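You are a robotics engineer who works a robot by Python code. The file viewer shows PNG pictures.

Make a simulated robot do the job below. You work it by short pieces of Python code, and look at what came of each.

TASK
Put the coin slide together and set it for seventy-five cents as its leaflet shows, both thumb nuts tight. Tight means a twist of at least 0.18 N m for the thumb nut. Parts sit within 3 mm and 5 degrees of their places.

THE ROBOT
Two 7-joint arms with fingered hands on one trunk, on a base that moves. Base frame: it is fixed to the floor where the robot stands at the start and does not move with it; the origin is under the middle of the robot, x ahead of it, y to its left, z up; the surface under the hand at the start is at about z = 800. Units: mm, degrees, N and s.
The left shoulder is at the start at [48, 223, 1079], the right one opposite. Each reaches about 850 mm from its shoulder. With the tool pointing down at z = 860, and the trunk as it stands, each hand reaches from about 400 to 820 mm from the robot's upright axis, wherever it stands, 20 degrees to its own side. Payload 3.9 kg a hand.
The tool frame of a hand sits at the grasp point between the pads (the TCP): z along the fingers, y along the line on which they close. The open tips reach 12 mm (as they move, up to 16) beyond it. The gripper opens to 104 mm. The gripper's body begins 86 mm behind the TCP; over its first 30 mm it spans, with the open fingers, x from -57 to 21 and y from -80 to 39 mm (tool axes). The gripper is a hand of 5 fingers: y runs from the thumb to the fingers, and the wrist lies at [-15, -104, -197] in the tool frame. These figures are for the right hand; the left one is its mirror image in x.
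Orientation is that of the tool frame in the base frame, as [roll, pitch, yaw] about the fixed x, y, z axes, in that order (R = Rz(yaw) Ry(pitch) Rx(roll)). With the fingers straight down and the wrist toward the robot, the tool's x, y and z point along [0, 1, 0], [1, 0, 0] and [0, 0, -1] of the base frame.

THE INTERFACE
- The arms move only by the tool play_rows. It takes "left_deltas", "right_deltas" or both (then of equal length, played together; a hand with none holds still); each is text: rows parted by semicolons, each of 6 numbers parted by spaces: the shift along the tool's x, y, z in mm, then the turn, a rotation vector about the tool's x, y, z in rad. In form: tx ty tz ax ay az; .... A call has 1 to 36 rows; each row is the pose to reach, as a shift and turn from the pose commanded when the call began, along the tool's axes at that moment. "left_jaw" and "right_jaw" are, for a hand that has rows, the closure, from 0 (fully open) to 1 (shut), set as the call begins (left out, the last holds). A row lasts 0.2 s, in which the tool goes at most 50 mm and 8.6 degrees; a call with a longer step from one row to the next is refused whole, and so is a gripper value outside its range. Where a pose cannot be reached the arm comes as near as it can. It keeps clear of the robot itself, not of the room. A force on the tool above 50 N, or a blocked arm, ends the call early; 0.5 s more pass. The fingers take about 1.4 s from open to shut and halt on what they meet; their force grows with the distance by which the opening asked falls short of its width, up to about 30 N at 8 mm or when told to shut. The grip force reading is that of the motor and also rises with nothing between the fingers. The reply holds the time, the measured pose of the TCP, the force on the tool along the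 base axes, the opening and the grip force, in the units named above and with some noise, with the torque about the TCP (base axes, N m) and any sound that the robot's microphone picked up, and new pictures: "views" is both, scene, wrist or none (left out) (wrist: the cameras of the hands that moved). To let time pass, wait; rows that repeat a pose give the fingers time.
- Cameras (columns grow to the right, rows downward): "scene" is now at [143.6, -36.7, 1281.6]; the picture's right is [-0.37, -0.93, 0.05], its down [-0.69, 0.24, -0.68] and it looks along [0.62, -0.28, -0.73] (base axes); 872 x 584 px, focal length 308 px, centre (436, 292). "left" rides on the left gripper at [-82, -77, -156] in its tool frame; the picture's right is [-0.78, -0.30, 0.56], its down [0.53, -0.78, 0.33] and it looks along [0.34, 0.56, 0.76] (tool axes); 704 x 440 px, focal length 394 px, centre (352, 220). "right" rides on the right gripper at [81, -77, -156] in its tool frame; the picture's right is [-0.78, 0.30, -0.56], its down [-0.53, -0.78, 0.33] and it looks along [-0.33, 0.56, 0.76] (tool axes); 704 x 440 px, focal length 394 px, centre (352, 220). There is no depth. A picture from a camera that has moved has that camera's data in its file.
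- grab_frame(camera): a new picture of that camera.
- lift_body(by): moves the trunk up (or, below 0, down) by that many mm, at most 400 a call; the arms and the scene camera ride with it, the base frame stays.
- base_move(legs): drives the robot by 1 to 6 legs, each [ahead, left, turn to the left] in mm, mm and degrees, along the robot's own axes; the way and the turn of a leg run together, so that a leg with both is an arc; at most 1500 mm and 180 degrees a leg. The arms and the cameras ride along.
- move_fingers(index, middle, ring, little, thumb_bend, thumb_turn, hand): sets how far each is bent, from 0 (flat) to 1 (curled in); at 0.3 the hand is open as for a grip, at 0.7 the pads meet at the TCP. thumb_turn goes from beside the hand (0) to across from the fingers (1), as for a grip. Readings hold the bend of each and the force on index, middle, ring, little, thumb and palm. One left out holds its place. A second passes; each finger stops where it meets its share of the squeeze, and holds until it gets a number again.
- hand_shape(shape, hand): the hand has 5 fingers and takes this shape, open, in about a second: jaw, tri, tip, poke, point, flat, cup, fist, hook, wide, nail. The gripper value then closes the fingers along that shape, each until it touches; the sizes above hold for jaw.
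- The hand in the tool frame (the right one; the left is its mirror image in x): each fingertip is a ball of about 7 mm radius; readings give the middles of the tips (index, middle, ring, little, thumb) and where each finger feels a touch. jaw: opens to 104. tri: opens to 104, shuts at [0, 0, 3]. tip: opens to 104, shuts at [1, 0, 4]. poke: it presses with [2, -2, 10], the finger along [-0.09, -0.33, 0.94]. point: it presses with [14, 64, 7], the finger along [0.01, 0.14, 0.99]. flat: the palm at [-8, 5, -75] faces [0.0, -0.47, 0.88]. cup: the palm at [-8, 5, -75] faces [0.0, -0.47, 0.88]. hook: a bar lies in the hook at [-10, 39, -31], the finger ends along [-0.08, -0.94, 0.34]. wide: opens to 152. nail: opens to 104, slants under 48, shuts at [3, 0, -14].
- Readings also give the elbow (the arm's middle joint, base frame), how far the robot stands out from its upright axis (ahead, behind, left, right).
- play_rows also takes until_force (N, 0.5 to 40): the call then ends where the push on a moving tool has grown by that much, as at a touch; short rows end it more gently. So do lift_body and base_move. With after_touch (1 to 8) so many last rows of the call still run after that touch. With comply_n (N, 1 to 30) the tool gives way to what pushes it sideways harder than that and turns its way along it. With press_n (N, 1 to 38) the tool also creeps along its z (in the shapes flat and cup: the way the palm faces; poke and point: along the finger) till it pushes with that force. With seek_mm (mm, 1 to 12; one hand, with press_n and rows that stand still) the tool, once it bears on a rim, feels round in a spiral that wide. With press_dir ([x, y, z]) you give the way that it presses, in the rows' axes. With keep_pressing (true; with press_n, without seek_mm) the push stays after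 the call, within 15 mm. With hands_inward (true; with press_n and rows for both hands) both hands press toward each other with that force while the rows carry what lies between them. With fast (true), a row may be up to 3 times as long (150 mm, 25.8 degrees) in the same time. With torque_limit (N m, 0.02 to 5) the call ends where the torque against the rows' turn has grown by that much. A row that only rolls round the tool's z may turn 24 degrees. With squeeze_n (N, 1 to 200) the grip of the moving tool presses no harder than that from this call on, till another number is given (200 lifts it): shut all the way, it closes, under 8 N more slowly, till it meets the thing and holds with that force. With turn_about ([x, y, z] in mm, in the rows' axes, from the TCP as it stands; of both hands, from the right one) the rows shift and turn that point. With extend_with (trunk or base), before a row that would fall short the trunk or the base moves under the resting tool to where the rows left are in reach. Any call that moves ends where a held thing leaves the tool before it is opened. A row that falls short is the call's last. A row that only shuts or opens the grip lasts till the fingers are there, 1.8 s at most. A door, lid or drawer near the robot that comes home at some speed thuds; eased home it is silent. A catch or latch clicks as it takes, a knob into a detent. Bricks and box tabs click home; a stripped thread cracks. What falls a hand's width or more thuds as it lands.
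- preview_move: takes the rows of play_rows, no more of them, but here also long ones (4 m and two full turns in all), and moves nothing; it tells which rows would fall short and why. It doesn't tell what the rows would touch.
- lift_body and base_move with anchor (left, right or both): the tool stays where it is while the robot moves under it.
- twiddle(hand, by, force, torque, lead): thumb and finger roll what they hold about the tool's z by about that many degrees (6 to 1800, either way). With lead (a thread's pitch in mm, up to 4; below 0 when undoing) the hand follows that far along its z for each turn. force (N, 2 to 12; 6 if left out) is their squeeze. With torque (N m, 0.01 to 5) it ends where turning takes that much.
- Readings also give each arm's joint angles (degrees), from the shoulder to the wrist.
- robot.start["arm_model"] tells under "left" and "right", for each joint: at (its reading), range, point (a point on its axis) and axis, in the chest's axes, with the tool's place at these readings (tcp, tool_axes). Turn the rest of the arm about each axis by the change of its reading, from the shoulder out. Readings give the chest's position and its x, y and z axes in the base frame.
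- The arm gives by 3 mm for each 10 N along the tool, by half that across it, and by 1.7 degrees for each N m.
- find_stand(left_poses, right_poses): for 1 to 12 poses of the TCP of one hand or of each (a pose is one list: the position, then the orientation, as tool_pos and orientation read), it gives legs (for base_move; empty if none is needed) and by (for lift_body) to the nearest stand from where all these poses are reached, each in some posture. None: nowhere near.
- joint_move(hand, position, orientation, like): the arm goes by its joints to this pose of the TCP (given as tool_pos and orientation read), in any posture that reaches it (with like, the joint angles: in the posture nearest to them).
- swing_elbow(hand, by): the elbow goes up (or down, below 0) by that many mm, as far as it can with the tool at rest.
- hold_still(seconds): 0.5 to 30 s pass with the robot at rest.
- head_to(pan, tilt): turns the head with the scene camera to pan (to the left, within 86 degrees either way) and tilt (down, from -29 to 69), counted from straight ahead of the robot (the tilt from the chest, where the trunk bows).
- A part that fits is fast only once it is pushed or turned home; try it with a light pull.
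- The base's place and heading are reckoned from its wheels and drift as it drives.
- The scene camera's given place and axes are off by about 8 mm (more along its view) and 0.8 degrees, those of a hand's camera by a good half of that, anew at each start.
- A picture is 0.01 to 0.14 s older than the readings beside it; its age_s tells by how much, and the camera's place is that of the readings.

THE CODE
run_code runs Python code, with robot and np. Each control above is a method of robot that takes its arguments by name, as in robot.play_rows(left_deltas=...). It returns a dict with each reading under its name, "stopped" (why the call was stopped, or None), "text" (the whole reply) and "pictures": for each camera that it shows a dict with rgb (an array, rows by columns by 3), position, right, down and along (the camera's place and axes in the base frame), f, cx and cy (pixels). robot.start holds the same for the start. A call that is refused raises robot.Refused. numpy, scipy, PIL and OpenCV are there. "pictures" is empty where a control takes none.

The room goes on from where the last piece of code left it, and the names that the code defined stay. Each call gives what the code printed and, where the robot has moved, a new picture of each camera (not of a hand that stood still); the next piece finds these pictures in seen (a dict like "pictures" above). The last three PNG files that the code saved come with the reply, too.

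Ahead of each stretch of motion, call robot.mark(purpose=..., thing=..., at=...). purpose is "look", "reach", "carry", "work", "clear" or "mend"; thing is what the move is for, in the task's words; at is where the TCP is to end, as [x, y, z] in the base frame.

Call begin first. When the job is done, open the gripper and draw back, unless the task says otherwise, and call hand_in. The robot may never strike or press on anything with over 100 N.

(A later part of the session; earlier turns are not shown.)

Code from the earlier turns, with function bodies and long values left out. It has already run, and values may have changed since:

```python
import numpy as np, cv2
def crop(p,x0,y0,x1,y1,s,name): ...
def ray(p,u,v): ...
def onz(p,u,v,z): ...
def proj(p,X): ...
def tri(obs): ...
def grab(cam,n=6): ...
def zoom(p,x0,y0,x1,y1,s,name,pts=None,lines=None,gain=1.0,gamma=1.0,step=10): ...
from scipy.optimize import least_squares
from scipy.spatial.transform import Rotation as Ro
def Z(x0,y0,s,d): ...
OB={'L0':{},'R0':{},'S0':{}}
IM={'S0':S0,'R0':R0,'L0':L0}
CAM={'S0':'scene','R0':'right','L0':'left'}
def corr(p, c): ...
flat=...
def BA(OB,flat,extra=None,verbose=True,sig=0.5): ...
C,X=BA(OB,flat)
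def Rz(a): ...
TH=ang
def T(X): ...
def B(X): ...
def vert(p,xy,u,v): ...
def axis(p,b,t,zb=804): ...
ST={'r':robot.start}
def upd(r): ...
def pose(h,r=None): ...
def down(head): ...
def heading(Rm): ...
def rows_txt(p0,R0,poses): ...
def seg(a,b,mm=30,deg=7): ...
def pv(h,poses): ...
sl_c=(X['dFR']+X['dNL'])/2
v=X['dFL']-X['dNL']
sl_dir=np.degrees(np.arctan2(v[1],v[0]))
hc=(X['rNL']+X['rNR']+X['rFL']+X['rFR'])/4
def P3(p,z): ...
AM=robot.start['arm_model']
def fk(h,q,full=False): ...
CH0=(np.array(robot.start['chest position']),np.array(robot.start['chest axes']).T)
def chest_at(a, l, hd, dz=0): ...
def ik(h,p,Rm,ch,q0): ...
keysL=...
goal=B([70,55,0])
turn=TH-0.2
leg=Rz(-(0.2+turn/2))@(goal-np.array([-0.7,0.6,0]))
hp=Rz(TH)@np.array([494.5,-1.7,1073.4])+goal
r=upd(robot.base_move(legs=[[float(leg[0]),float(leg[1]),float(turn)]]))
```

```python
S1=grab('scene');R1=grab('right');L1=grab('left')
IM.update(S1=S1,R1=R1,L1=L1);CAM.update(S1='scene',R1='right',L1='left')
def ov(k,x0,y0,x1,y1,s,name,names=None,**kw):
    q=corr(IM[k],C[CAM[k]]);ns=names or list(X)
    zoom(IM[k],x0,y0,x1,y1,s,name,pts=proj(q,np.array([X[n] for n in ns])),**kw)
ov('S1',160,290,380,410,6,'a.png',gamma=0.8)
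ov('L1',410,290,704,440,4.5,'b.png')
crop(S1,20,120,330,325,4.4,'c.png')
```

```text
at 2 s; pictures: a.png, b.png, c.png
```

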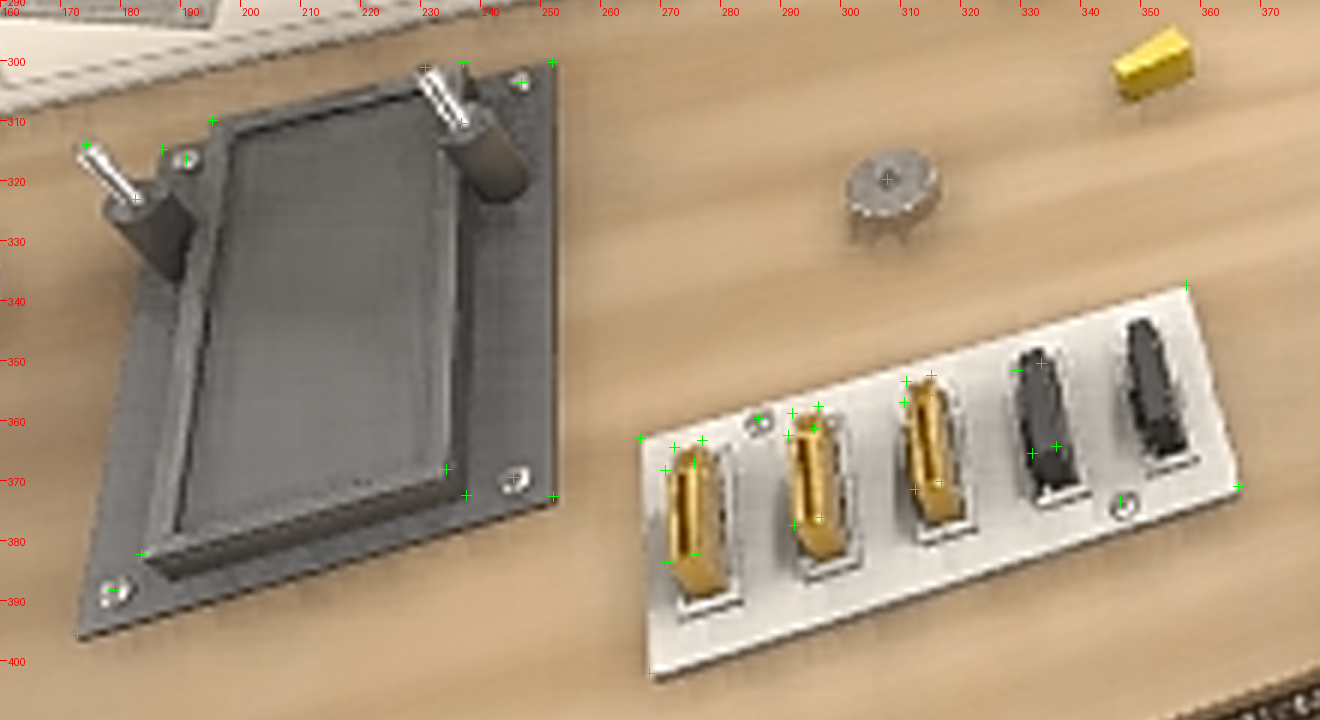

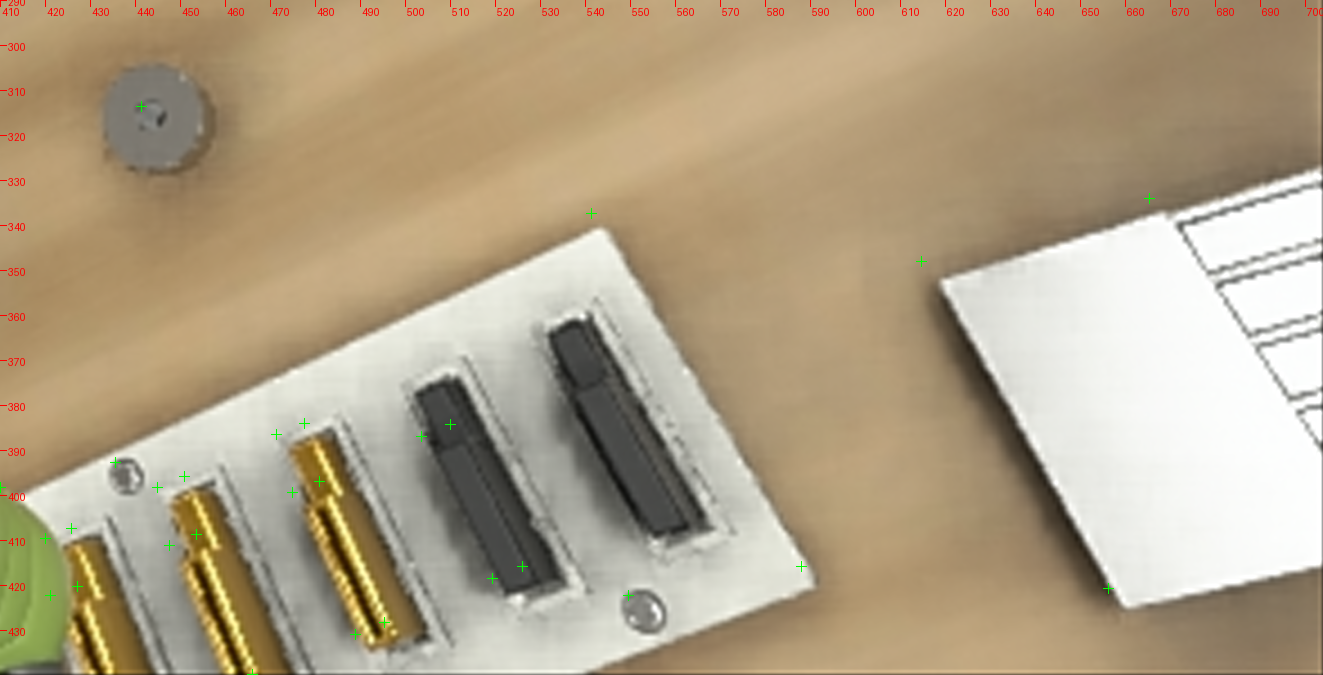

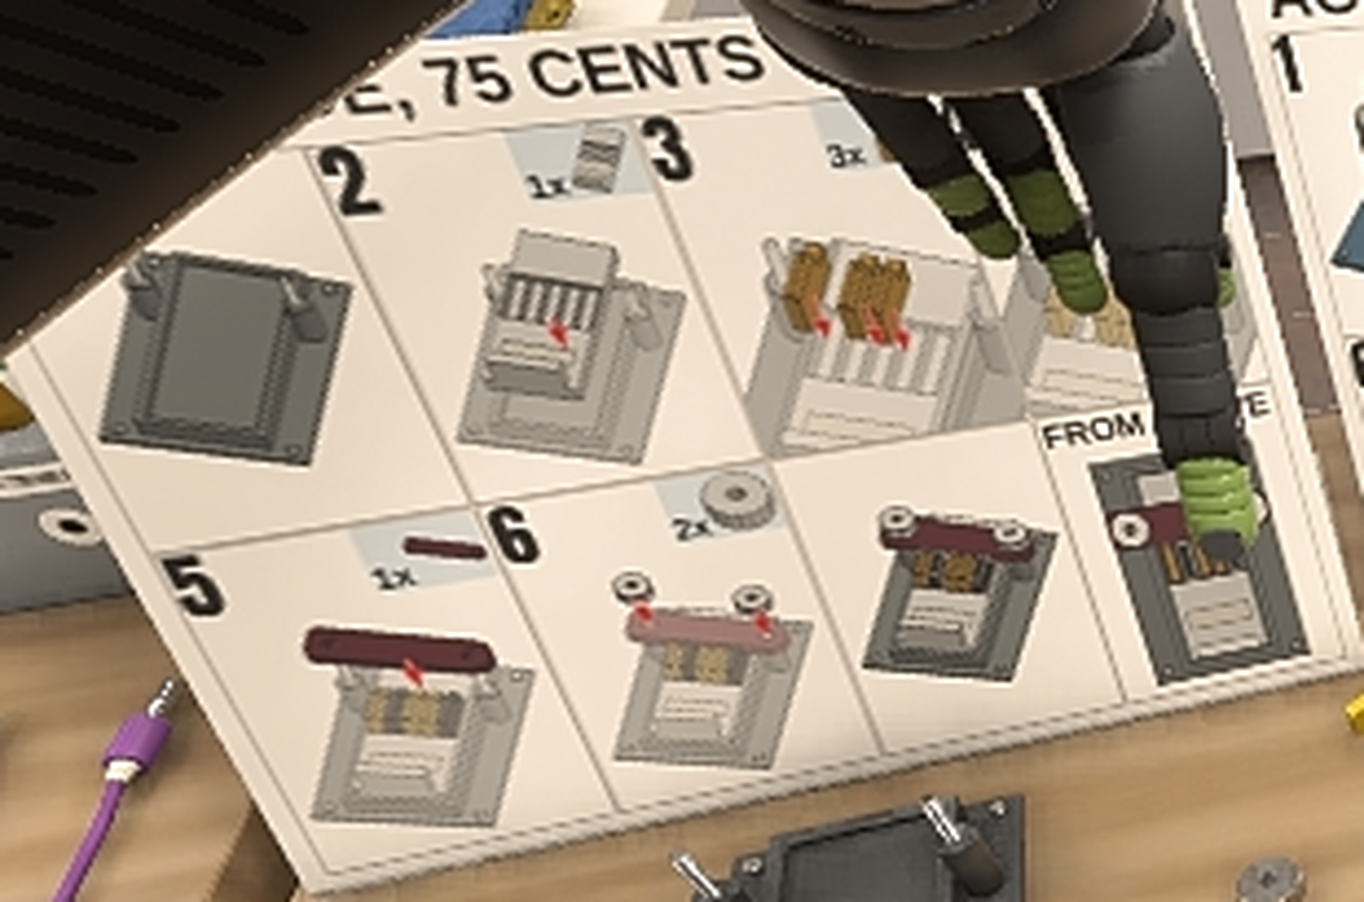

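```python
zoom(S1,380,315,490,385,11,'a.png')
zoom(R1,0,170,160,330,7,'b.png')
zoom(S1,55,410,185,480,9,'c.png')
```

```text
at 2 s; pictures: a.png, b.png, c.png
```

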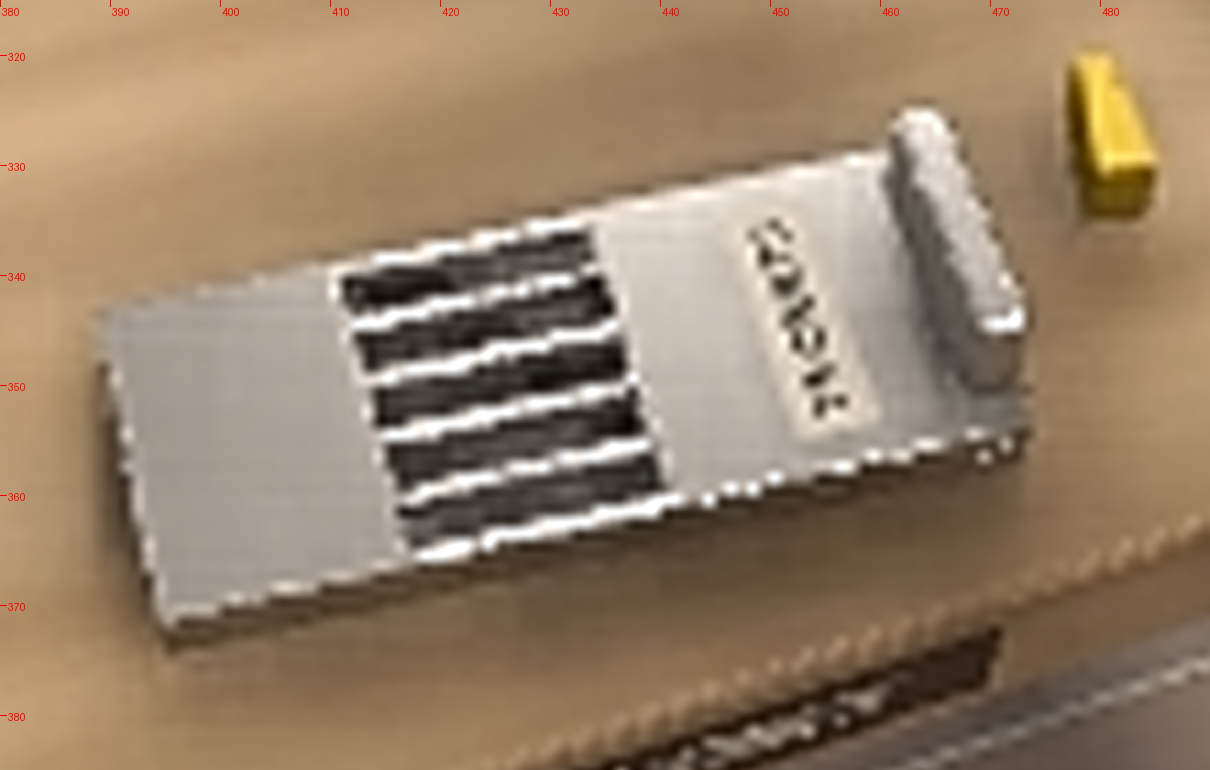

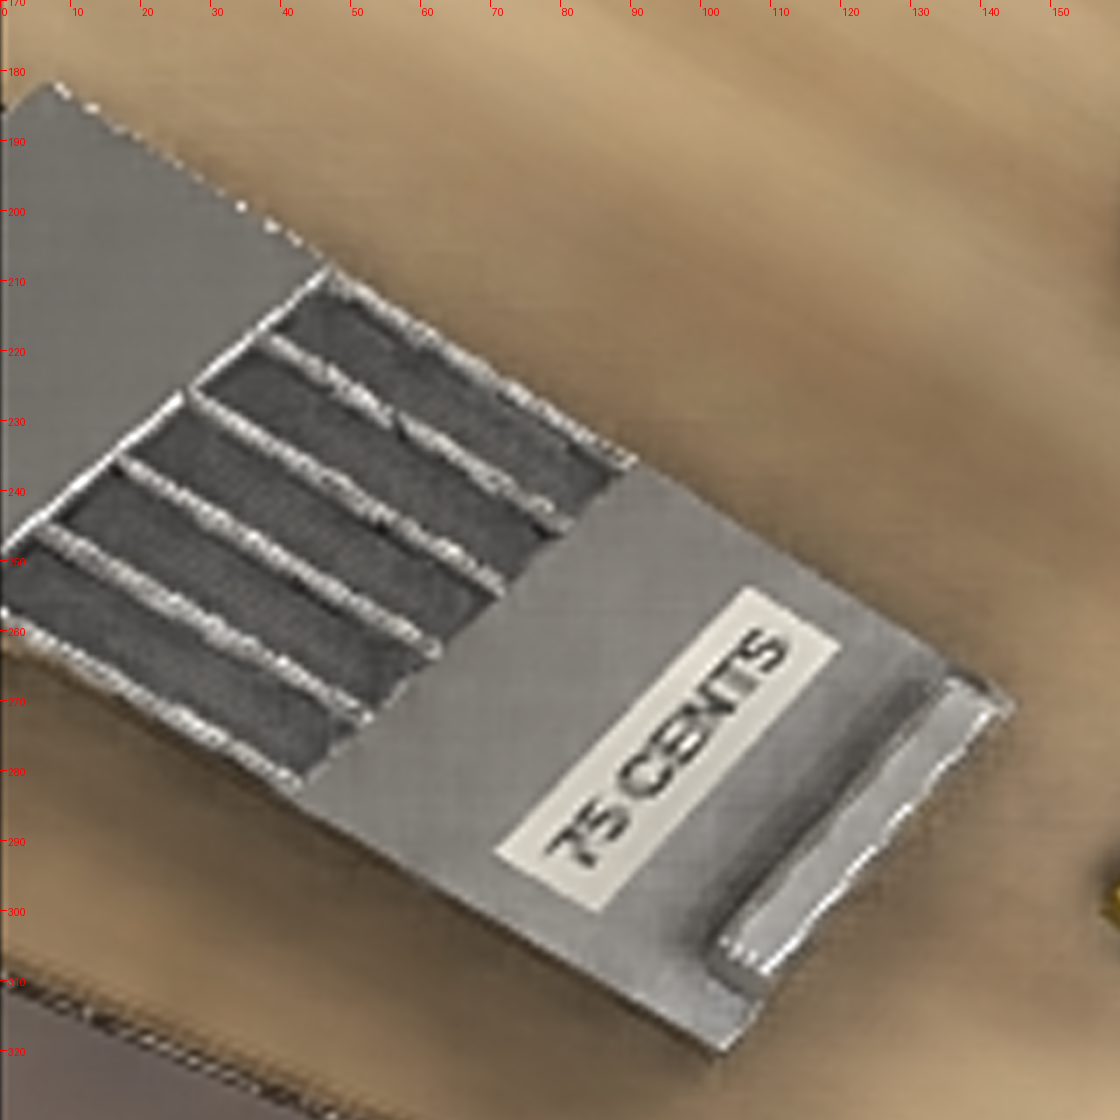

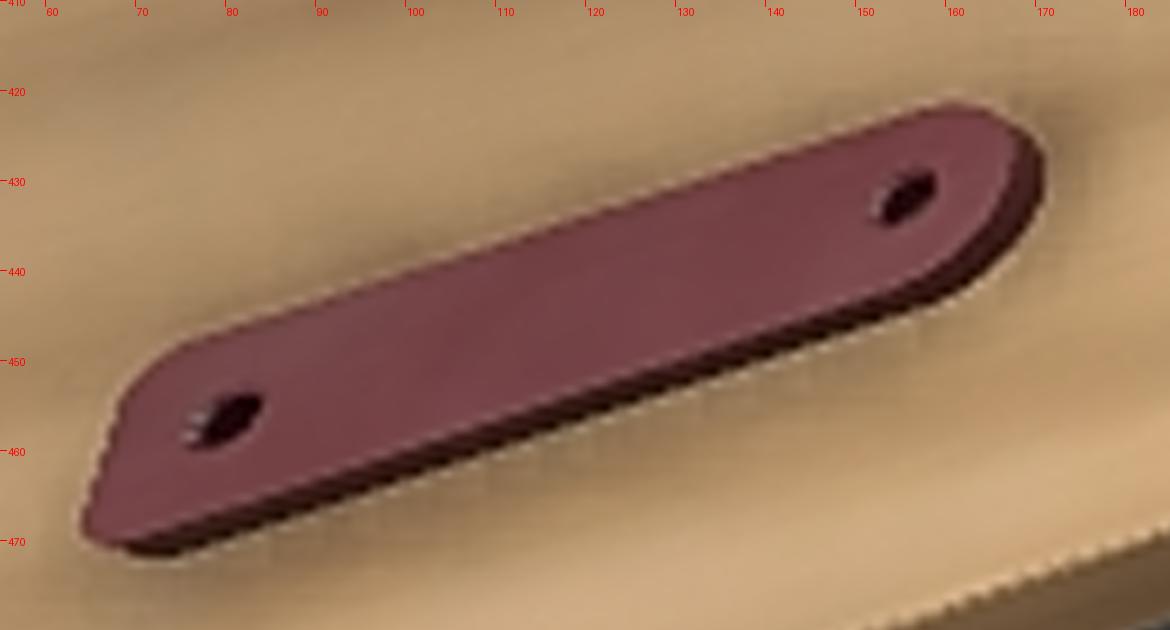

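```python
OB['S1']=Z(380,315,11,dict(dFR=(95,318),dFL=(164,622),dNL=(1035,428),dsFR=(333,266),dsFL=(410,561),dsNR=(592,213),dsNL=(669,503),dhL=(1003,322),dhR=(915,114)))
OB['S1'].update(Z(55,410,9,dict(brL=(224,421),brR=(904,198))))
OB['S1'].update(Z(160,290,6,dict(sNL=(115,592),sNR=(515,480),sFR=(519,82),sFL=(186,160),pNL=(76,637),pNR=(555,502),pFR=(555,65),stL=(86,150),stR=(427,73),hFL=(641,440),hFR=(1187,287),hNR=(1240,491),hNL=(652,679),hs1=(759,423),hs2=(1124,507),nut1=(892,183),rNL=(143,558),rNR=(450,472),rFL=(214,124))))
OB['R1']=Z(0,170,7,dict(dFR=(52,80),dNL=(724,1052),dNR=(1017,707),dsFR=(331,268),dsNR=(640,460),dsNL=(298,793),dhL=(740,960),dhR=(975,693),lb1=(494,851),lb2=(748,586),lb3=(843,647),lb4=(598,913)))
OB['R0'].update(Z(110,250,7,dict(lb1=(511,870),lb2=(792,669),lb3=(840,748),lb4=(567,951))))
OB['L1']=Z(410,290,4.5,dict(nut1=(152,115),hFR=(603,226),hNR=(816,586),hs1=(126,476),hs2=(644,611),dFR=(939,282),dFL=(1126,608),dsFR=(1168,213),t2FL=(169,494),t2FR=(199,483),t3FL=(287,444),t3FR=(316,433)))
flat[10]+=['dNR','lb1','lb2','lb3','lb4']
STAND={k:0 for k in ('S0','R0','L0')};CUR=[1]
def shift(p,s,c=np.array([550,0,0.])):
    Rr=Rz(s[2]);q=dict(p);q['position']=Rr@(p['position']-c)+c+[s[0],s[1],0]
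    for k in ('right','down','along'): q[k]=Rr@p[k]
    return q
CC={}
def BA(extra=None,verbose=True,sig=0.4,Xi=None):
    names=sorted({k for o in OB.values() for k in o});zi={}
    for gi,g in enumerate(flat):
        for n in g: zi[n]=gi
    nz=len(flat)
    names=[n for n in names if n in zi or sum(n in o for o in OB.values())>1]
    for n in names:
        if n not in zi: zi[n]=nz;nz+=1
    X0=[];z0=np.full(nz,815.)
    for n in names:
        if Xi and n in Xi: X0.append(Xi[n][:2]);z0[zi[n]]=Xi[n][2]
        else:
            k=[k for k in OB if n in OB[k]][0]; X0.append(onz(IM[k],*OB[k][n],815)[:2])
    ks=list(OB);stands=sorted({STAND.get(k,CUR[0]) for k in ks}-{CUR[0]})
    n1=18+6*len(ks);n2=n1+3*len(stands)
    x0=np.r_[np.zeros(n2),np.ravel(X0),z0];cams=['scene','right','left']
    def unpack(x):
        C={c:x[6*i:6*i+6] for i,c in enumerate(cams)}
        N={k:x[18+6*i:24+6*i] for i,k in enumerate(ks)}
        SS={s:x[n1+3*i:n1+3*i+3] for i,s in enumerate(stands)}
        xy=x[n2:n2+2*len(names)].reshape(-1,2);z=x[n2+2*len(names):]
        return C,N,SS,{n:np.r_[xy[i],z[zi[n]]] for i,n in enumerate(names)},z
    cache={}
    def cam(k,c,s):
        key=(k,c.tobytes(),None if s is None else s.tobytes())
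        if key not in cache:
            q=corr(IM[k],c)
            cache[key]=q if s is None else shift(q,s)
        return cache[key]
    def f(x,det=False):
        C,N,SS,X,z=unpack(x);r=[];D={}
        for k,o in OB.items():
            q=cam(k,C[CAM[k]]+N[k],SS.get(STAND.get(k,CUR[0])));ns=[n for n in o if n in X]
            e=(proj(q,np.array([X[n] for n in ns]))-np.array([o[n] for n in ns]))
            r.append(e.ravel()/sig);D[k]=dict(zip(ns,e));r.append(N[k]/[.3,.3,.3,.07,.07,.07])
            if det: CC[k]=q
        r.append(C['scene']/[5,5,8,.6,.6,.6]);r.append(C['right']/[3,3,4,.35,.35,.35]);r.append(C['left']/[3,3,4,.35,.35,.35])
        for s in SS: r.append(SS[s]/[8,8,1])
        r.append((z-815)/1000)
        if extra: r.append(np.atleast_1d(extra(C,X)))
        return D if det else np.concatenate(r)
    s=least_squares(f,x0,loss='soft_l1',f_scale=2,max_nfev=25)
    C,N,SS,X,z=unpack(s.x);D=f(s.x,True)
    if verbose:
        for c in C: print(c,np.round(C[c],2).tolist())
        print({s:np.round(v,2).tolist() for s,v in SS.items()})
        for k in D:
            e=np.array(list(D[k].values()));print(k,'rms',round(float(np.sqrt((e**2).mean())),2),np.round(N[k],2).tolist(),{n:np.round(v,1).tolist() for n,v in D[k].items() if np.abs(v).max()>1.2})
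    return C,X
C,X=BA(Xi=X)
print('heading',np.degrees(np.arctan2(*(X['sFR']+X['sFL']-X['sNR']-X['sNL'])[[1,0]])))
for n in X:
    if n[0] in 'dsrpnh' or n[:2] in('br','b1','t1'): print(n,X[n],T(X[n]))
```

```text
scene [-2.49, 0.1, 2.96, -0.39, -0.23, -0.12]
right [0.82, 0.64, 5.0, 0.12, -0.36, 0.42]
left [-1.55, 1.29, -4.09, 0.01, 0.01, 0.0]
{0: [-1.41, -0.39, -0.11]}
L0 rms 0.18 [0.05, 0.09, -0.05, -0.02, 0.04, 0.02] {}
R0 rms 0.24 [-0.02, 0.01, 0.06, -0.0, -0.01, 0.03] {}
S0 rms 0.23 [-0.04, -0.08, 0.03, 0.04, -0.03, -0.02] {}
S1 rms 0.24 [0.03, 0.08, -0.02, -0.04, 0.03, 0.02] {}
R1 rms 0.21 [0.03, 0.0, -0.03, 0.01, -0.01, -0.01] {}
L1 rms 0.3 [-0.06, -0.07, 0.02, 0.02, -0.04, -0.02] {}
heading -24.463416098306276
b1FL [537.8 -76.2 831.2] [521.2 152.7 831.2]
b1FR [534.6 -82.3 831.2] [520.9 145.8 831.2]
b1NL [513.1 -64.5 831.2] [494.  153.1 831.2]
b1NR [510.4 -70.4 831.2] [493.9 146.6 831.2]
brL [602.1 157.1 814.3] [483.5 391.7 814.3]
brR [568.8  80.4 814.3] [484.8 308.1 814.3]
dFL [ 406.8 -215.1  816. ] [459.3 -28.  816. ]
dFR [ 455.3 -243.   816. ] [515.1 -33.3 816. ]
dNL [ 337.3 -334.4  816. ] [ 445.2 -165.3  816. ]
dNR [ 385.3 -362.2  816. ] [ 500.4 -170.8  816. ]
dhL [ 345.7 -334.   835.8] [ 452.8 -161.4  835.8]
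dhR [ 381.5 -355.   835.8] [ 494.1 -165.8  835.8]
dsFL [ 388.4 -248.   816. ] [456.1 -65.5 816. ]
dsFR [ 435.7 -275.7  816. ] [510.7 -71.2 816. ]
dsNL [ 367.  -284.7  816. ] [ 451.8 -107.8  816. ]
dsNR [ 414.3 -312.6  816. ] [ 506.4 -113.7  816. ]
hFL [567.6 -76.2 810.3] [548.4 165.  810.3]
hFR [ 505.2 -213.   810.3] [548.1  14.6 810.3]
hNL [503.  -47.2 810.3] [477.6 164.7 810.3]
hNR [ 441.  -183.6  810.3] [477.5  14.9 810.3]
hs1 [ 549.5 -101.6  812.1] [542.4 134.4 812.1]
hs2 [ 458.8 -158.1  812.1] [483.1  45.4 812.1]
nut1 [ 593.  -169.1  818.7] [609.9  90.9 818.7]
pFL [763.7 -19.3 808.5] [703.6 297.7 808.5]
pFR [ 718.  -119.3  808.5] [703.2 187.8 808.5]
pNL [613.7  48.9 808.5] [538.8 297.9 808.5]
pNR [568.1 -51.6 808.5] [538.7 187.5 808.5]
poL [714.9 -11.3 838. ] [655.7 284.9 838. ]
poR [680.5 -86.9 838. ] [655.6 201.8 838. ]
rFL [746.6 -35.3 824.5] [694.6 276.1 824.5]
rFR [719.3 -98.  824.5] [695.6 207.8 824.5]
rNL [611.1  26.8 824.5] [545.5 276.8 824.5]
rNR [582.5 -36.3 824.5] [545.5 207.5 824.5]
rbNR [583.9 -35.5 809.4] [546.4 208.8 809.4]
sFL [753.4 -23.3 810.1] [695.8 289.9 810.1]
sFR [ 715.1 -108.3  810.1] [696.  196.7 810.1]
sNL [618.4  38.1 810.1] [547.5 290.1 810.1]
sNR [580.  -46.8 810.1] [547.6 196.9 810.1]
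stL [713.6 -11.5 863.4] [654.7 284.1 863.4]
stR [679.7 -87.3 863.4] [655.1 201.1 863.4]
t1FL [548.5 -81.  822.8] [533.  152.7 822.8]
t1FR [545.4 -87.2 822.8] [532.8 145.8 822.8]
at 2 s; pictures: none, as the robot has not moved
```

```python
def path(p0,R0,wps,mm=36,deg=7.0,rnd=25,ease=True):
    # smooth path through waypoints, corners rounded, eased at both ends
    pts=[(np.asarray(p0,float),R0)]+[(np.asarray(p,float),Rm) for p,Rm in wps]
    dense=[pts[0]]
    for a,b in zip(pts[:-1],pts[1:]): dense+=seg(a,b,mm=2,deg=2*deg/mm)
    Pp=np.array([d[0] for d in dense]);W=np.array([Ro.from_matrix(R0.T@d[1]).as_rotvec() for d in dense])
    n=len(dense);k=int(rnd/2)
    if len(wps)>1 and k>0:
        P2=Pp.copy();W2=W.copy()
        for i in range(n):
            w=min(k,i,n-1-i);P2[i]=Pp[i-w:i+w+1].mean(0);W2[i]=W[i-w:i+w+1].mean(0)
        Pp,W=P2,W2
    ds=np.maximum(np.linalg.norm(np.diff(Pp,axis=0),axis=1)/mm,np.degrees(np.linalg.norm(np.diff(W,axis=0),axis=1))/deg)
    s=np.r_[0,np.cumsum(ds+1e-9)];Ltot=s[-1]
    if ease and Ltot>1.2:
        m=int(np.ceil(Ltot+1.3)); v=np.ones(m); v[0]=0.5; v[-1]=0.35
        if m>3: v[-2]=0.75
    else: v=np.ones(int(max(1,np.ceil(Ltot))))
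    u=np.cumsum(v)/v.sum()*Ltot
    return [(np.array([np.interp(t,s,Pp[:,j]) for j in range(3)]),R0@Ro.from_rotvec([np.interp(t,s,W[:,j]) for j in range(3)]).as_matrix()) for t in u]
def show(h,r=None):
    r=r or ST['r'];p,Rm=pose(h,r)
    print('t',r['time_s'],'stopped',r['stopped'],'| T',T(p),'head',round(heading(Rm)-TH,2),'rp',r[h+'_orientation'][:2],'F',T(r[h+'_wrist_force']),'Tq',np.round(T(r[h+'_ft_torque']),2).tolist(),'w',r[h+'_gripper_width'],'gf',r[h+'_gripper_force'])
    print('   ff',r[h+'_finger forces'],'bend',r[h+'_bend'],'tips',r[h+'_fingertips'],'q',r[h+'_joint angles'])
    ex=[l for l in r['text'].split('\n') if not any(l.startswith(k) for k in ('time_s','left_tool','right_tool','left_ori','right_ori','left_wrist','right_wrist','left_ft','right_ft','left_grip','right_grip','left_shape','right_shape','left_bend','right_bend','left_finger','right_finger','left_joint','right_joint','left_elbow','right_elbow','trunk','robot x','stands','chest','head pan'))]
    if ex: print('   ',ex)
def go(h,wps,jaw=None,mm=36,deg=7.0,rnd=25,hold=0,ease=True,**kw):
    p0,R0_=pose(h);ps=path(p0,R0_,wps,mm,deg,rnd,ease);ps+=[ps[-1]]*hold
    a={h+'_deltas':rows_txt(p0,R0_,ps)}
    if jaw is not None: a[h+'_jaw']=float(jaw)
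    r=upd(robot.play_rows(**a,**kw));show(h);return r
def mark(purpose,thing,at): robot.mark(purpose=purpose,thing=thing,at=[round(float(v),1) for v in at])
sl_c=(X['dFR']+X['dNL']+X['dFL']+X['dNR'])/4
v=X['dFL']-X['dNL']+X['dFR']-X['dNR']; sl_dir=np.degrees(np.arctan2(v[1],v[0]));u_sl=v/np.linalg.norm(v)
g=sl_c-5*u_sl;print(g,sl_dir)
mark('reach','slide',P3(g,818))
r=upd(robot.hand_shape(shape='tri',hand='left'));show('left')
print(pv('left',[(P3(g,870),down(sl_dir-90)),(P3(g,816),down(sl_dir-90))]))
```

```text
[ 393.6 -293.   816. ] 59.64136621713069
t 3.0 stopped None | T [ 562.1   52.2 1074.3] head 0.09 rp [-179.9, -0.1] F [-0.4  0.   0.6] Tq [0.04, 0.01, 0.0] w 102.1 gf 0.0
   ff [0.0, 0.0, 0.0, 0.1, 0.1, 0.0] bend [0.31, 0.3, 0.93, 0.93, 0.3, 0.97] tips [[-9.4, 58.0, 2.4], [8.8, 59.2, 4.7], [25.0, -8.3, -52.9], [37.2, -8.9, -56.0], [-0.1, -58.6, 2.2]] q [104.9, 13.1, -62.6, 98.0, 62.2, -111.5, 72.5]
every row is in reach
left fingertips at the last pose, as now bent (base frame): [[439.0, -330.0, 813.0], [449.0, -315.0, 812.0], [399.0, -267.0, 869.0], [405.0, -256.0, 872.0], [343.0, -263.0, 814.0]]
at 3 s; pictures: scene
```

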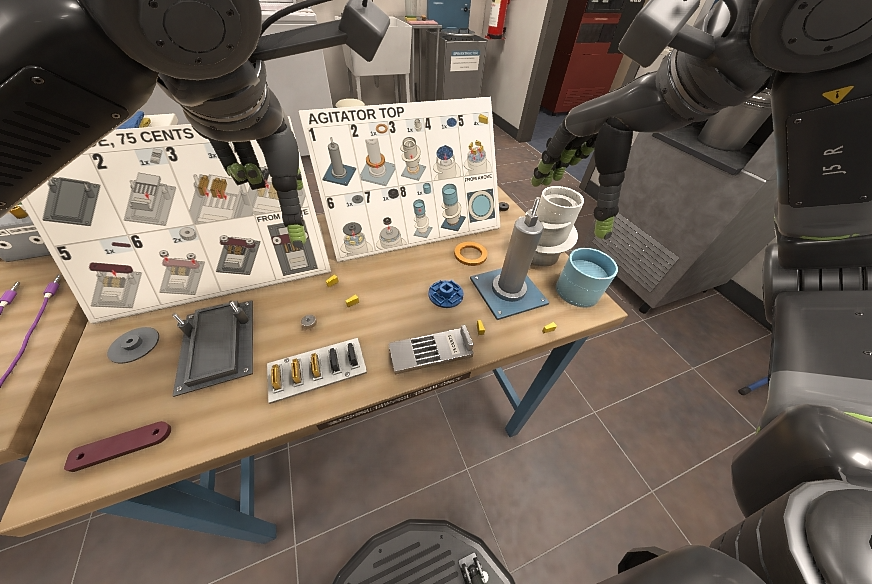

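```python
r=go('left',[(P3(g,930),down(sl_dir-90)),(P3(g,862),down(sl_dir-90))],jaw=0.30,mm=40,rnd=60)
L2=grab('left');R2=grab('right');IM.update(L2=L2,R2=R2);CAM.update(L2='left',R2='right')
def tipsw(h,r=None):
    r=r or ST['r'];p,Rm=pose(h,r);return p+np.array(r[h+'_fingertips'])@Rm.T
q=corr(L2,C['left'])
zoom(L2,0,0,704,440,2,'a.png',pts=np.r_[proj(q,np.array(list(X.values()))),proj(q,tipsw('left'))],step=50)
```

```text
t 6.2 stopped None | T [ 480.3 -104.3  862.8] head -5.81 rp [-179.7, 0.1] F [ 0.2 -0.2  0.1] Tq [0.03, -0.03, -0.01] w 73.4 gf 0.1
   ff [0.1, 0.0, 0.0, 0.0, 0.0, 0.0] bend [0.42, 0.42, 0.95, 0.96, 0.42, 0.99] tips [[-8.9, 43.5, 3.9], [8.6, 43.2, 4.2], [24.7, -7.2, -55.4], [36.5, -7.5, -61.0], [0.4, -43.8, 3.6]] q [96.8, -6.5, -92.7, 99.2, 52.6, -93.7, 99.5]
    ["left joints allow a turn about the tool's z of: [170.0, -50.0]"]
at 6 s; pictures: scene, left, a.png
```

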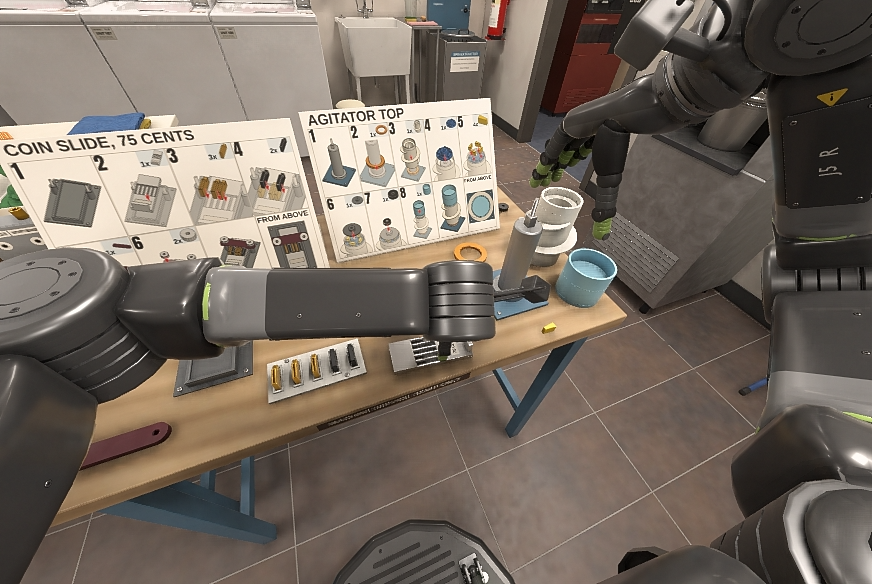

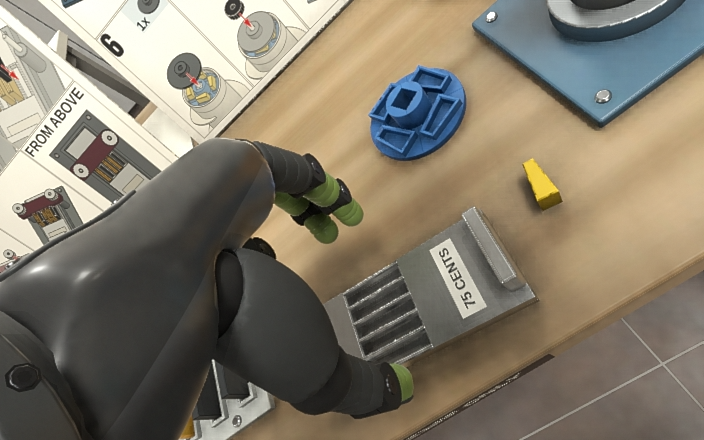

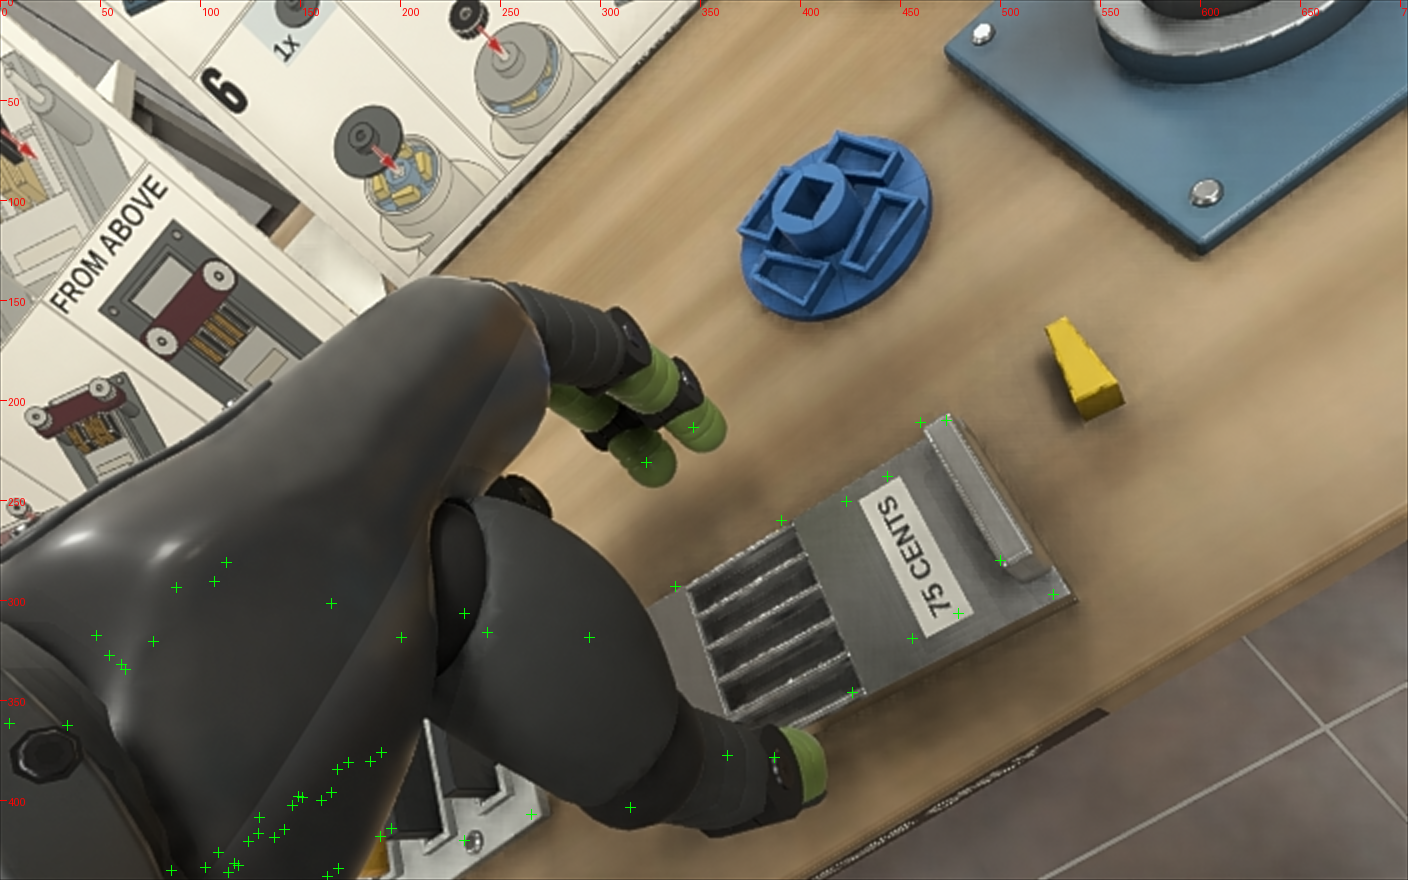

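```python
zoom(L2,330,195,550,375,6,'a.png',gamma=0.85)
zoom(L2,290,165,380,255,10,'b.png',pts=proj(q,tipsw('left')),gamma=0.7)
zoom(L2,170,350,290,440,8,'c.png',gamma=0.8)
```

```text
at 6 s; pictures: a.png, b.png, c.png
```

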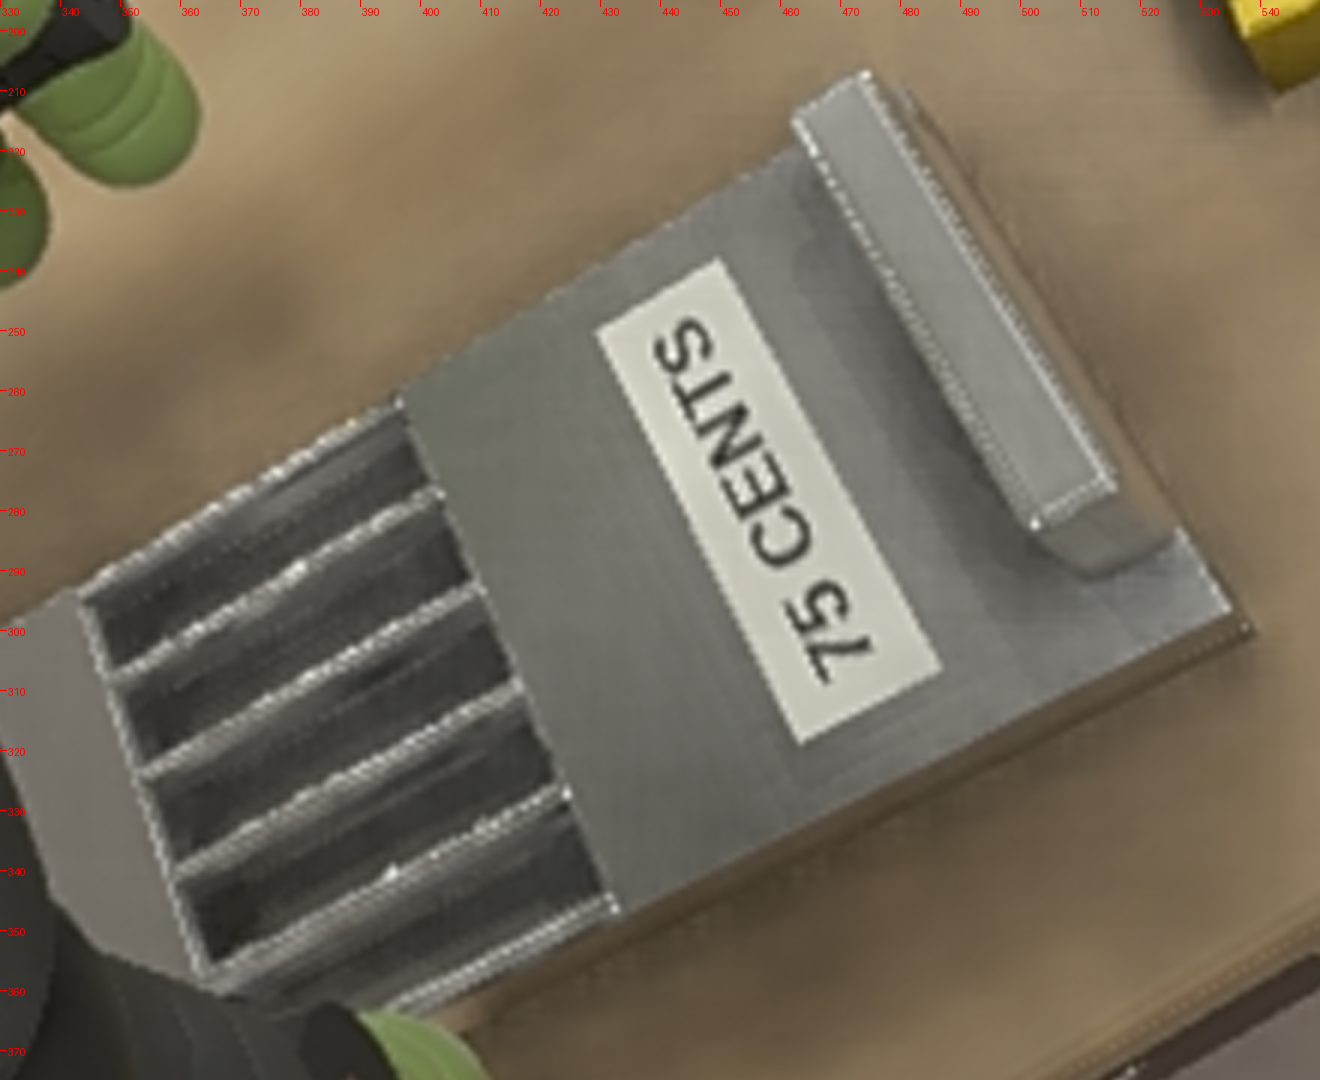

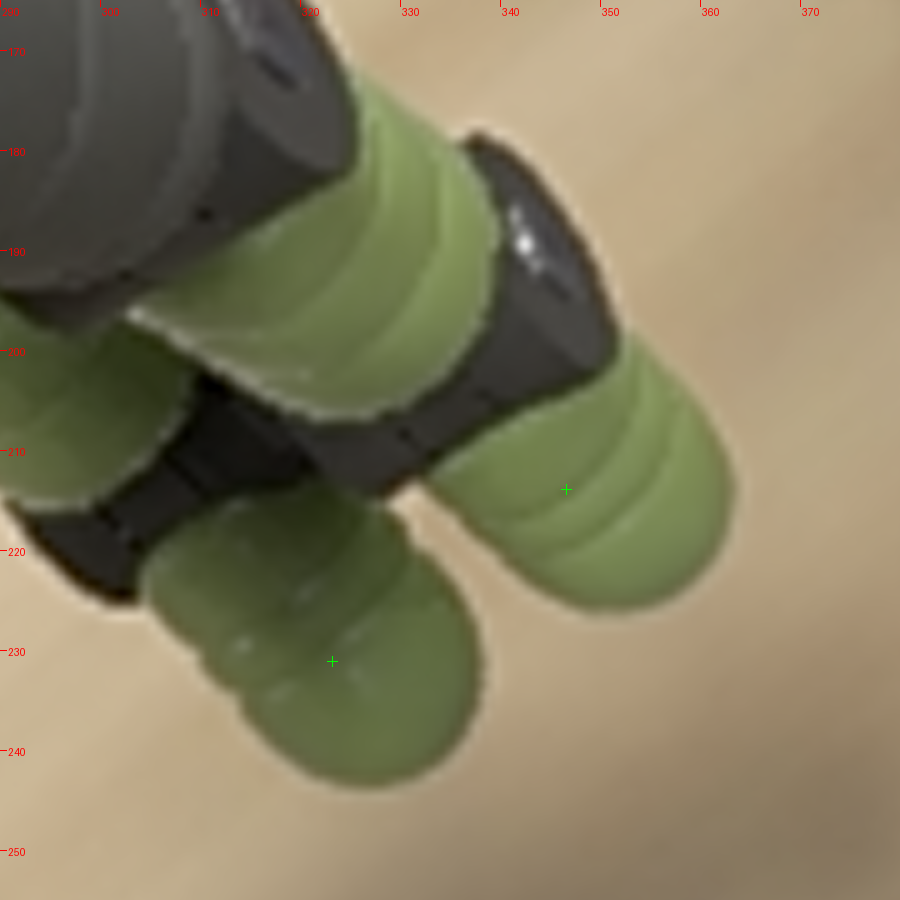

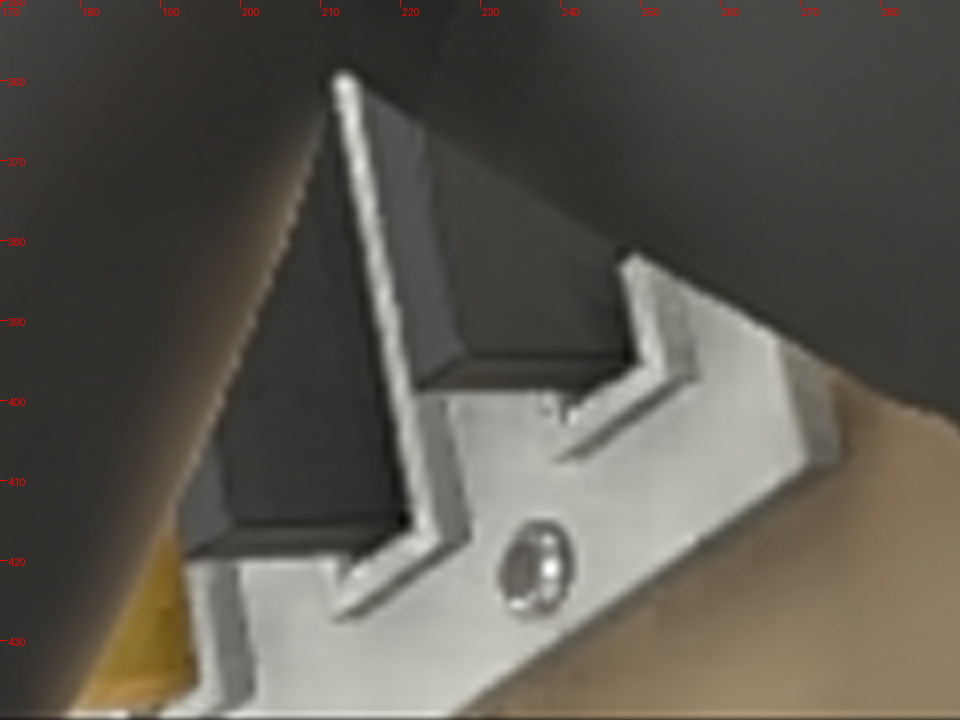

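```python
OB['L2']=Z(330,195,6,dict(dsFR=(76,590),dsNR=(400,398),dsNL=(617,912),dNL=(1231,608),lb1=(801,746),lb2=(595,331),lb3=(719,256),lb4=(943,668),dhL=(1075,507),dhR=(829,95)))
OB['L2'].update(Z(170,350,8,dict(hNR=(806,465),hs2=(530,569),b4NL=(185,557),b4NR=(230,524),b5NL=(415,388),b5NR=(465,354))))
OB['R0'].update(Z(0,85,7,dict(b5NL=(803,880),b5NR=(833,913),b5FL=(992,790),b5FR=(1020,825))))
flat[8]+=['b5NL','b5NR','b5FL','b5FR']
TIPS=[('L2',tipsw('left')[0],(351.2,213.9)),('L2',tipsw('left')[1],(326.3,231.7))]
def extra(C,X):
    return np.concatenate([(proj(corr(IM[k],C[CAM[k]]),p)-uv)/1.0 for k,p,uv in TIPS])
C,X=BA(extra,Xi=X);print(extra(C,X))
for n in X:
    if n[0] in 'dsrpnh' or n[:2] in('br','b1','t1','b5'): print(n,X[n],T(X[n]))
print('slide bottom',vert(CC['L2'],X['dNL'],330+1256/6,195+632/6),'holder bottom',vert(CC['L2'],X['hNR'],170+842/8,350+462/8))
```

```text
scene [-3.73, 0.89, 0.7, -0.38, -0.14, -0.21]
right [2.35, -0.5, 4.32, 0.02, -0.37, 0.26]
left [-4.91, 1.11, -2.7, -0.01, 0.34, -0.12]
{0: [-1.47, 0.47, -0.13]}
L0 rms 0.18 [0.1, 0.08, -0.1, -0.03, 0.05, 0.02] {}
R0 rms 0.23 [-0.08, -0.02, 0.07, -0.01, -0.02, 0.03] {}
S0 rms 0.23 [-0.06, -0.07, 0.06, 0.03, -0.03, -0.03] {}
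S1 rms 0.24 [0.05, 0.07, -0.06, -0.03, 0.03, 0.03] {}
R1 rms 0.33 [0.1, 0.01, -0.05, 0.01, 0.0, -0.02] {}
L1 rms 0.32 [-0.05, -0.12, -0.07, 0.01, -0.03, -0.04] {}
L2 rms 0.18 [-0.05, 0.07, 0.15, 0.02, 0.01, 0.02] {}
[-0.7  0.2  0.5 -0.3]
b1FL [539.5 -74.6 828.3] [522.1 154.8 828.3]
b1FR [536.3 -80.8 828.3] [521.8 147.9 828.3]
b1NL [514.6 -62.8 828.3] [494.7 155.3 828.3]
b1NR [511.9 -68.8 828.3] [494.6 148.7 828.3]
b5FL [ 489.9 -183.9  828.3] [522.1  34.8 828.3]
b5FR [ 487.4 -189.7  828.3] [522.2  28.5 828.3]
b5NL [ 464.8 -172.4  828.3] [494.5  35.  828.3]
b5NR [ 462.4 -177.9  828.3] [494.6  28.9 828.3]
brL [604.1 160.4 810.6] [484.  395.6 810.6]
brR [570.7  83.3 810.6] [485.4 311.5 810.6]
dFL [ 407.5 -214.9  812.7] [459.9 -27.5 812.7]
dFR [ 456.5 -243.1  812.7] [516.2 -32.9 812.7]
dNL [ 337.4 -335.8  812.7] [ 445.9 -166.5  812.7]
dNR [ 385.9 -363.7  812.7] [ 501.6 -171.9  812.7]
dhL [ 346.1 -335.5  832.2] [ 453.7 -162.7  832.2]
dhR [ 382.2 -356.7  832.2] [ 495.4 -167.   832.2]
dsFL [ 388.9 -248.1  812.7] [456.7 -65.4 812.7]
dsFR [ 436.8 -276.1  812.7] [511.8 -71.2 812.7]
dsNL [ 367.4 -285.2  812.7] [ 452.3 -108.   812.7]
dsNR [ 415.  -313.3  812.7] [ 507.3 -114.   812.7]
hFL [569.6 -74.6 806.7] [549.6 167.3 806.7]
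hFR [ 506.9 -212.7  806.7] [549.5  15.6 806.7]
hNL [504.4 -45.3 806.7] [478.1 167.  806.7]
hNR [ 442.  -183.1  806.7] [478.2  15.7 806.7]
hs1 [ 551.3 -100.3  808.7] [543.6 136.3 808.7]
hs2 [ 459.9 -157.4  808.7] [483.9  46.5 808.7]
nut1 [ 595.3 -168.4  815.5] [611.7  92.4 815.5]
pFL [766.7 -17.5 805.2] [705.5 300.6 805.2]
pFR [ 721.1 -118.2  805.2] [705.5 190.1 805.2]
pNL [615.7  51.3 805.2] [539.6 301.  805.2]
pNR [569.9 -49.9 805.2] [539.7 189.9 805.2]
poL [717.7  -9.2 834.8] [657.5 288.  834.8]
poR [683.4 -85.4 834.8] [657.7 204.4 834.8]
rFL [749.7 -33.5 821.3] [696.6 279.  821.3]
rFR [722.4 -96.6 821.3] [697.8 210.3 821.3]
rNL [613.1  29.2 821.3] [546.4 279.8 821.3]
rNR [584.5 -34.4 821.3] [546.6 210.1 821.3]
rbNR [585.8 -33.6 806.2] [547.4 211.2 806.2]
sFL [756.4 -21.4 806.8] [697.7 292.8 806.8]
sFR [ 718.1 -107.   806.8] [698.2 199.  806.8]
sNL [620.5  40.5 806.8] [548.4 293.1 806.8]
sNR [582.  -45.  806.8] [548.6 199.3 806.8]
stL [716.5  -9.4 860.5] [656.4 287.3 860.5]
stR [682.6 -85.7 860.5] [657.1 203.8 860.5]
t1FL [550.4 -79.4 819.6] [534.1 154.9 819.6]
t1FR [547.3 -85.7 819.6] [533.8 148.  819.6]
slide bottom (801.9, array([-0.1,  0.1])) holder bottom (802.2, array([0. , 0.1]))
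at 6 s; pictures: none, as the robot has not moved
```

```python
sl_c=(X['dFR']+X['dNL']+X['dFL']+X['dNR'])/4
v=X['dFL']-X['dNL']+X['dFR']-X['dNR']; sl_dir=np.degrees(np.arctan2(v[1],v[0]));u_sl=v/np.linalg.norm(v)
g=sl_c-5*u_sl;print(T(g),sl_dir-TH)
mark('reach','slide',P3(g,814))
r=go('left',[(P3(g,814),down(sl_dir-90))],mm=20)
def grip(h,jaw,sq=None,n=1,**kw):
    a={h+'_deltas':'; '.join(['0 0 0 0 0 0']*n),h+'_jaw':float(jaw)}
    if sq: a['squeeze_n']=sq
    r=upd(robot.play_rows(**a,**kw));show(h);return r
if abs(r['left_wrist_force'][2])<4:
    r=grip('left',1.0,18)
```

```text
[ 480.4 -104.7  812.7] 84.14482704350169
t 7.5 stopped None | T [ 479.7 -105.1  813.9] head -5.71 rp [179.9, 0.2] F [0.1 0.5 0.4] Tq [0.01, -0.03, -0.02] w 73.4 gf 0.1
   ff [0.0, 0.0, 0.1, 0.0, 0.0, 0.1] bend [0.42, 0.42, 0.95, 0.96, 0.42, 0.99] tips [[-8.9, 43.5, 3.9], [8.6, 43.2, 4.2], [24.7, -7.2, -55.4], [36.5, -7.5, -61.0], [0.4, -43.8, 3.6]] q [87.1, -6.1, -93.1, 98.6, 42.5, -95.0, 97.7]
    ["left joints allow a turn about the tool's z of: [170.0, -50.0]"]
t 9.3 stopped None | T [ 479.5 -105.7  813.4] head -5.91 rp [179.8, 0.2] F [-0.2  0.1  0.5] Tq [-0.02, 0.02, -0.01] w 50.1 gf 17.5
   ff [8.6, 8.8, 0.0, 0.1, 17.7, 0.0] bend [0.5, 0.5, 0.98, 1.0, 0.53, 1.0] tips [[-7.8, 32.8, 4.4], [9.7, 33.8, 4.0], [24.5, -6.4, -59.5], [35.9, -7.9, -66.0], [0.3, -32.9, 2.9]] q [87.1, -6.2, -93.2, 98.5, 42.4, -94.9, 97.7]
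    ['left_mean force: [-0.2, -0.1, 0.0]', 'left_touch: [[-9.0, 29.1, 2.8], [9.4, 29.3, 4.1], -, -, [-0.1, -28.9, 3.0]]', 'right_mean force: [-0.15, 0.18, -0.02]', "left joints allow a turn about the tool's z of: [170.0, -50.0]"]
at 9 s; pictures: scene, left
```

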